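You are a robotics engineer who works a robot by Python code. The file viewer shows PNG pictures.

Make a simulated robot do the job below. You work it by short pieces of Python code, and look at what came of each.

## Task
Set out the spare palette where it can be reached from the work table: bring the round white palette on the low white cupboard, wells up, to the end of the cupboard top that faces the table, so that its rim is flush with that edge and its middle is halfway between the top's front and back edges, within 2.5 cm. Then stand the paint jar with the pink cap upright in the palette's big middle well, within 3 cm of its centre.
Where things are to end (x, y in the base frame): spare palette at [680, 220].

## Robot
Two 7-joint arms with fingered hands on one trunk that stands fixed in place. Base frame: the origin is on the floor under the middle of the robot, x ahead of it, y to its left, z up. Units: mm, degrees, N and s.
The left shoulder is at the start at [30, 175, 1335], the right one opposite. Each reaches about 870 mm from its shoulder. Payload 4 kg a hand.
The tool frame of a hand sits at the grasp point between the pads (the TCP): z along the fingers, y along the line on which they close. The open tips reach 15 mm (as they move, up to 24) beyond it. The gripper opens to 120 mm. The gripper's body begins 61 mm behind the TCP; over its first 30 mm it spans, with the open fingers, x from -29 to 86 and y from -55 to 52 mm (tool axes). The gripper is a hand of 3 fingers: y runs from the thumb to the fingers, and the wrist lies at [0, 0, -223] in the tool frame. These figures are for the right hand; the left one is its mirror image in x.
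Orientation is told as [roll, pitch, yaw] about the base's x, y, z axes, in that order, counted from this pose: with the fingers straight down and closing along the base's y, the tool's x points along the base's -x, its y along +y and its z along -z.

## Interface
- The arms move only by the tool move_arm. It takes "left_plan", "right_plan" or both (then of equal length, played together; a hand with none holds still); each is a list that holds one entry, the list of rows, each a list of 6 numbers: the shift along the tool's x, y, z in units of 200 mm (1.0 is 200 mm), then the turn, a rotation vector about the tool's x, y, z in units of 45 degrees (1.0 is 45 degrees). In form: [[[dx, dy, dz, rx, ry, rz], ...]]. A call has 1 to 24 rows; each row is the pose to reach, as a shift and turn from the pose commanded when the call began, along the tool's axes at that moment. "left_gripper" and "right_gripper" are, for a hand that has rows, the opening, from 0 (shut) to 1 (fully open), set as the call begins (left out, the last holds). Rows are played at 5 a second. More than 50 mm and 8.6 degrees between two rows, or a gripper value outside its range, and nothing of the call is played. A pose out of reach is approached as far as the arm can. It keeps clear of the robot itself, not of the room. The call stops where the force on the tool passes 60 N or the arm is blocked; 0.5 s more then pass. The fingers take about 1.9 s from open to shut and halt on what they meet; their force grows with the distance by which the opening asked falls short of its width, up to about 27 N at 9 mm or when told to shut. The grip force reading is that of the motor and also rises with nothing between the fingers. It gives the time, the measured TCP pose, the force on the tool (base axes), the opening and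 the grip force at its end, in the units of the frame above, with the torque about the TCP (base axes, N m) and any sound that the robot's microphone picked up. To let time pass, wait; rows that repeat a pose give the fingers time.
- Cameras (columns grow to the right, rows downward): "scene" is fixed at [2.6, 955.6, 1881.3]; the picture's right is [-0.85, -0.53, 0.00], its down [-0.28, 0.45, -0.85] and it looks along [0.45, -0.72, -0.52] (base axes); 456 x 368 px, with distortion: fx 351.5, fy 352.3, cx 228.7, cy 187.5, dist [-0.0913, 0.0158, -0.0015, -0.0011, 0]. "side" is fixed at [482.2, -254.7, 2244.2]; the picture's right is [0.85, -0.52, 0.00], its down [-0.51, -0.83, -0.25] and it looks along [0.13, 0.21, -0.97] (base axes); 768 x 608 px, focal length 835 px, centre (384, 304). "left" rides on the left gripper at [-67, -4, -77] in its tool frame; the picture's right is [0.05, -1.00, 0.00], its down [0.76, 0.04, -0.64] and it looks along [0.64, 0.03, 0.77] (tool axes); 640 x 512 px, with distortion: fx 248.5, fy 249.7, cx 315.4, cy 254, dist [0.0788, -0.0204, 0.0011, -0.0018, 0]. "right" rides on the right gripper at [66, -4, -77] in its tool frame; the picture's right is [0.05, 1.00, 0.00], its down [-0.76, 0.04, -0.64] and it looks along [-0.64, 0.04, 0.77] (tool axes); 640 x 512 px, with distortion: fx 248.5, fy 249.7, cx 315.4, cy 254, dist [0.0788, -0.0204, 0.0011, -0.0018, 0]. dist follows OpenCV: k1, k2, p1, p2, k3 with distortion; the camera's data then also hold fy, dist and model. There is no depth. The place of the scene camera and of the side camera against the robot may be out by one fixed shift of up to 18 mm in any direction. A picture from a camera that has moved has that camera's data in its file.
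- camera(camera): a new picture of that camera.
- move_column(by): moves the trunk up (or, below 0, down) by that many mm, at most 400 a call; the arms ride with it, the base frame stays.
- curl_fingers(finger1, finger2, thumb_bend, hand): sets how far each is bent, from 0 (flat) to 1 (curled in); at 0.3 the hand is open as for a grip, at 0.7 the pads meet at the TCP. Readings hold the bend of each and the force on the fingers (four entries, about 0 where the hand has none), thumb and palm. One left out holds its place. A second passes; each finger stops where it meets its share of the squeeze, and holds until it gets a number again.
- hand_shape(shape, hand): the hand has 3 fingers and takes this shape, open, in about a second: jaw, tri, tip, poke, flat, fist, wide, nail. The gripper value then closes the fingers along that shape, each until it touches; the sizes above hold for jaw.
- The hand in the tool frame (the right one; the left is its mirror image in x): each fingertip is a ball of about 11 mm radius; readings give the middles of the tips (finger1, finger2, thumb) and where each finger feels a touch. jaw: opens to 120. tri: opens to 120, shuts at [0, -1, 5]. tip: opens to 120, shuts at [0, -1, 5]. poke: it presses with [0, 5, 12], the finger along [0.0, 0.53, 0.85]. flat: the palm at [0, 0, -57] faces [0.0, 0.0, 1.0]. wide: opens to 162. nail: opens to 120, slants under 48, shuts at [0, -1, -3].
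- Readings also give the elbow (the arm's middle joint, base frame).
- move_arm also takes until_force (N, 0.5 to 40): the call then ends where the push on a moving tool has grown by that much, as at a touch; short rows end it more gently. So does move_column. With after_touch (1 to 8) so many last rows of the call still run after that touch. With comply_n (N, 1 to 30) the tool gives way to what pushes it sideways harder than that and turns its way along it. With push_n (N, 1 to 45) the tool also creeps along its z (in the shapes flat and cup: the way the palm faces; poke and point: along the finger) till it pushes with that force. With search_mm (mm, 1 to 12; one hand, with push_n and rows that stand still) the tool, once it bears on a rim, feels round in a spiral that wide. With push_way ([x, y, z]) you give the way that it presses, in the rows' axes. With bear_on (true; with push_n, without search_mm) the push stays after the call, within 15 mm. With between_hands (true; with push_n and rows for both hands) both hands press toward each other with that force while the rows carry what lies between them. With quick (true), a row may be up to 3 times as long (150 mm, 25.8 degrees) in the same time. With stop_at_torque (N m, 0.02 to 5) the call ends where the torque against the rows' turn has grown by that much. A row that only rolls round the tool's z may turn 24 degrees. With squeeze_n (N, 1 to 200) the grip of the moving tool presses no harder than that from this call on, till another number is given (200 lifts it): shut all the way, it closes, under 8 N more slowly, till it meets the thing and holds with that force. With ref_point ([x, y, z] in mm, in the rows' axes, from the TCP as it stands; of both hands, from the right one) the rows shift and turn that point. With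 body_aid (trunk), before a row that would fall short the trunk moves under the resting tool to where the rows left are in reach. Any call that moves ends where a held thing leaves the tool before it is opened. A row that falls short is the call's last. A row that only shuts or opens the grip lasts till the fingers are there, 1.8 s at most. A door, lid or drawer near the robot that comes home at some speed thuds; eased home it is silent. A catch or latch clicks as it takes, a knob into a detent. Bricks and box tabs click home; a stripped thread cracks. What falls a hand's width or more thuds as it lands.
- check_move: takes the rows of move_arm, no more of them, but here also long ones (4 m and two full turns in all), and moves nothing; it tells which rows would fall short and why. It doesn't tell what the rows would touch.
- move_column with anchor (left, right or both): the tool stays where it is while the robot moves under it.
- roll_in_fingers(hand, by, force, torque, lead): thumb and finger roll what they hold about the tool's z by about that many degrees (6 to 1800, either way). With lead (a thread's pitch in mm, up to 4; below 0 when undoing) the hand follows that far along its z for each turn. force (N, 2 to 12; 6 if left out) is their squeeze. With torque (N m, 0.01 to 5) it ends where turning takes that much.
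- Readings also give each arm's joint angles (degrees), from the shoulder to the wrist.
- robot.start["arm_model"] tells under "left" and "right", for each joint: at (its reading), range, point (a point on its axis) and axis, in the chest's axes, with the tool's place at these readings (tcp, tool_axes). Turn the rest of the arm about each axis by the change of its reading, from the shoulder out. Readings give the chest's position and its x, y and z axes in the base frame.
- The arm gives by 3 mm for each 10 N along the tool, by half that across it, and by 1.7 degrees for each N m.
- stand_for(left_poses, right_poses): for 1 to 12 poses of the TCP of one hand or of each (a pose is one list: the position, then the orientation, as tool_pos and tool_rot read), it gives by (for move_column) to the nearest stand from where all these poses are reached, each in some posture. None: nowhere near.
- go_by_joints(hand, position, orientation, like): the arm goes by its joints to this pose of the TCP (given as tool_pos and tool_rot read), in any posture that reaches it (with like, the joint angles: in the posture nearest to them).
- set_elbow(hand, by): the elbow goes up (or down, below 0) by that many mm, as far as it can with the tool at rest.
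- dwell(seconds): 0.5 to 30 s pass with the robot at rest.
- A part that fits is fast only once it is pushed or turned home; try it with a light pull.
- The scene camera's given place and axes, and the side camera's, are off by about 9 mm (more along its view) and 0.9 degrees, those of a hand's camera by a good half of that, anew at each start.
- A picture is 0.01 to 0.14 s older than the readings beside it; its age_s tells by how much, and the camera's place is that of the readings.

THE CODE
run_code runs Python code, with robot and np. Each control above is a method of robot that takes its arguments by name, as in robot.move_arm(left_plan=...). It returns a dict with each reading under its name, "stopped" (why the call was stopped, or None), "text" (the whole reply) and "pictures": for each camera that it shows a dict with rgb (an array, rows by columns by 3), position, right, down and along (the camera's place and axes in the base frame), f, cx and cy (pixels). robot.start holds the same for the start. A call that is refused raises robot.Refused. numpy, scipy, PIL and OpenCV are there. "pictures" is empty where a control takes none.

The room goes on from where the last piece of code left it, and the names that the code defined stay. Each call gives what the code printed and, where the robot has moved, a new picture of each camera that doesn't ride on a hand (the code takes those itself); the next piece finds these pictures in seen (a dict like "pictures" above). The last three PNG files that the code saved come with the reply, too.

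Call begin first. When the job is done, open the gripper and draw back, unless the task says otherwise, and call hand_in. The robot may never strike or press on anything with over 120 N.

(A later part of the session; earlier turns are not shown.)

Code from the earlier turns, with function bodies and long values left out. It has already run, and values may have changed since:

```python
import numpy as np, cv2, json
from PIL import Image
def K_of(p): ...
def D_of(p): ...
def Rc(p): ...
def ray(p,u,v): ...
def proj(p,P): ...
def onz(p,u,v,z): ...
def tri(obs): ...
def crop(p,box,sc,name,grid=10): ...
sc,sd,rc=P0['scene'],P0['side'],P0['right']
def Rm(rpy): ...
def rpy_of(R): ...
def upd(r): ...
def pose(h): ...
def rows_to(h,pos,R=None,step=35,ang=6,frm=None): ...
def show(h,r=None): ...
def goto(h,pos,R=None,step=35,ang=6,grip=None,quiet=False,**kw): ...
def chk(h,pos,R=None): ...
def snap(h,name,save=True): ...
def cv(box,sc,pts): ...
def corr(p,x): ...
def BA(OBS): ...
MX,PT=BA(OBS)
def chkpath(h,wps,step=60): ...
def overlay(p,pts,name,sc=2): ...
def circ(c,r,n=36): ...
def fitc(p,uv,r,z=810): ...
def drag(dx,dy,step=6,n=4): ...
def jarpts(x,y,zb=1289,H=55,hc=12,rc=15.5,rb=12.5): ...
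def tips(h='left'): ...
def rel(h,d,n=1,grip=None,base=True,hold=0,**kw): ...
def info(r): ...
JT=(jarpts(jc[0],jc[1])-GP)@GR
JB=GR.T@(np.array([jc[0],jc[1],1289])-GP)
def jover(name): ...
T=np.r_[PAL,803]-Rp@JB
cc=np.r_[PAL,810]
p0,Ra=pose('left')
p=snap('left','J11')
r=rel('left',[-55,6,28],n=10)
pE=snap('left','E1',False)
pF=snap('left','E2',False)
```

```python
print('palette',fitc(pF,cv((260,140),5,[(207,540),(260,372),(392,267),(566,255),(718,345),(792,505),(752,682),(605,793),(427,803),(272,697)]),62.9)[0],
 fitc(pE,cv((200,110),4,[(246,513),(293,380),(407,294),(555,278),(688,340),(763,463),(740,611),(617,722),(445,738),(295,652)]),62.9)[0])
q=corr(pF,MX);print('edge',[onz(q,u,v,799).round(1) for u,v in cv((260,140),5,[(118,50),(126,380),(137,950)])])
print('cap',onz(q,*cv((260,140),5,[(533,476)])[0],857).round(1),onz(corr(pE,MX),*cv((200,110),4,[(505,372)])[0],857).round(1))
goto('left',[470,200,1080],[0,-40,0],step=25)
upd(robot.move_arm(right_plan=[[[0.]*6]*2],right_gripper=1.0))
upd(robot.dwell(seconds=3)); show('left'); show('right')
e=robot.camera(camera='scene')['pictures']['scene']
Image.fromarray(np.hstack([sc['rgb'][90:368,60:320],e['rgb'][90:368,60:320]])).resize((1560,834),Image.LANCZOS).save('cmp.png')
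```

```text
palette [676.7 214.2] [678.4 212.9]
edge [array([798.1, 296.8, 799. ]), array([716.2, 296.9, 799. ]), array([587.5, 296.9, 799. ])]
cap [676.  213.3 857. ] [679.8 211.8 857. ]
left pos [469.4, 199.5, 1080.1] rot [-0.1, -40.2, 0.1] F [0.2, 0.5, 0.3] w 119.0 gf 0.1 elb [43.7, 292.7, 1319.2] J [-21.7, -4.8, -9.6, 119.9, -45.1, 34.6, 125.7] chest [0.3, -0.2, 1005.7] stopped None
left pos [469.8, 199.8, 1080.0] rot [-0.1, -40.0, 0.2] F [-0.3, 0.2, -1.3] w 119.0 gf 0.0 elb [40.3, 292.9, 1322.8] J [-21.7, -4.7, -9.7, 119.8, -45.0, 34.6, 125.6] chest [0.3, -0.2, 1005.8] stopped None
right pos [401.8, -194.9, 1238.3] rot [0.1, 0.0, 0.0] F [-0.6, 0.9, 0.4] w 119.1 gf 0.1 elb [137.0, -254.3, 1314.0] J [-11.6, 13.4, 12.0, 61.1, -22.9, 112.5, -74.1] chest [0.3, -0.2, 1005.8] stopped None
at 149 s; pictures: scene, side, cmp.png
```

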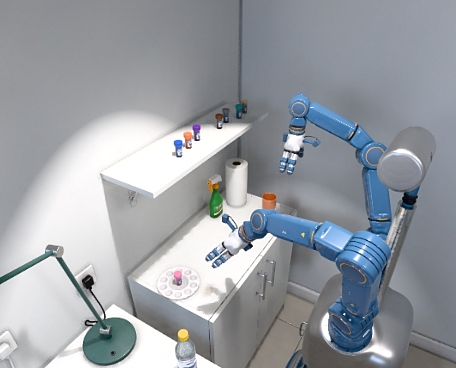

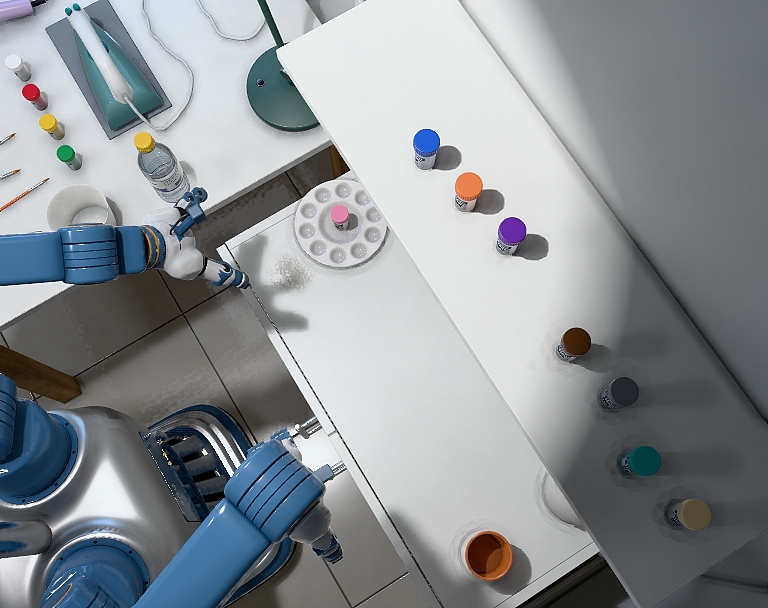

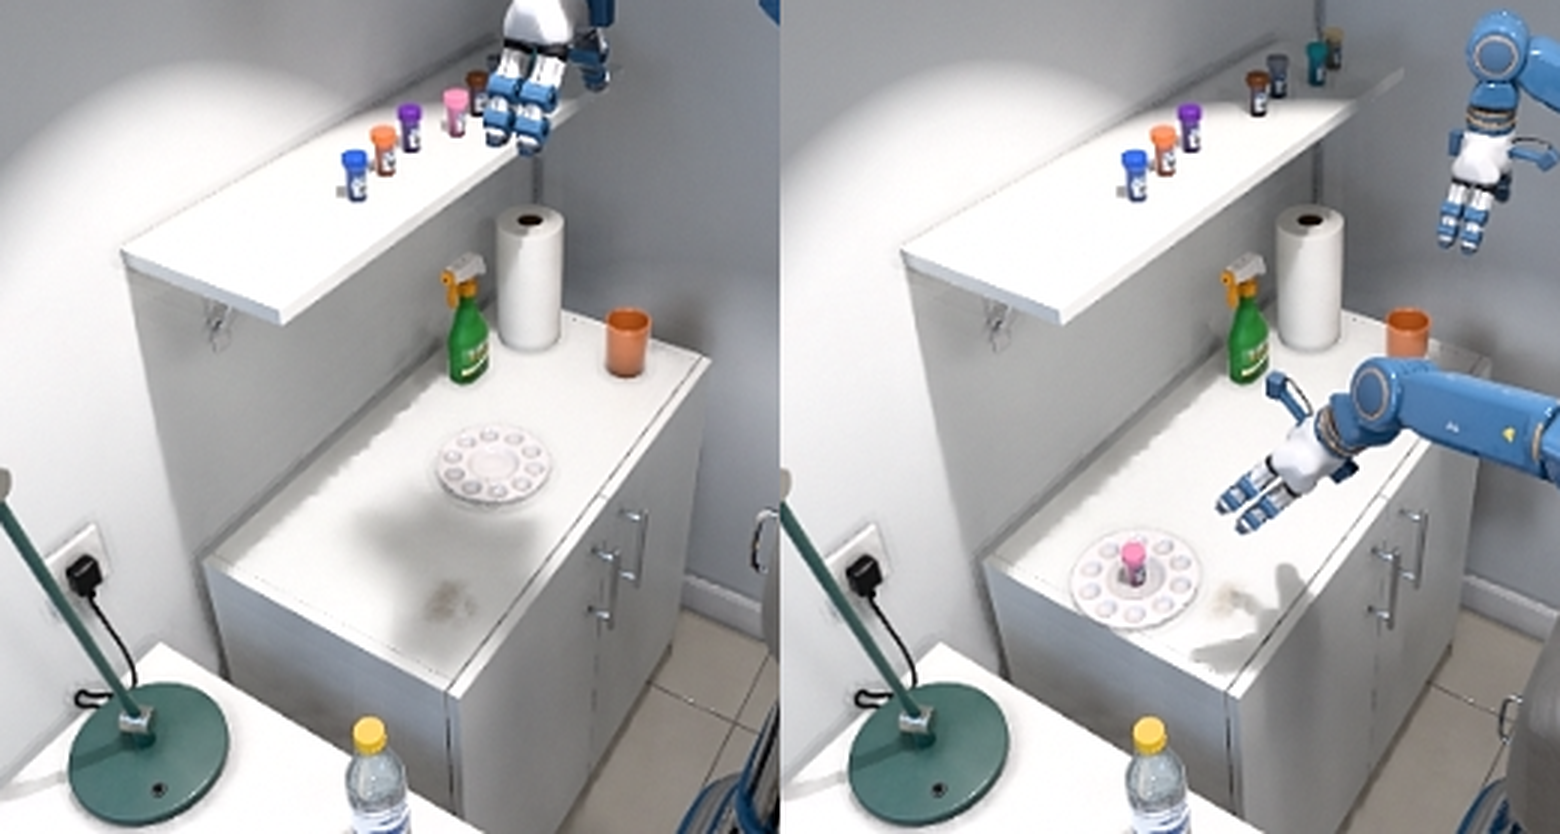

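Request:
hand_in()

```text
Handed in.
```

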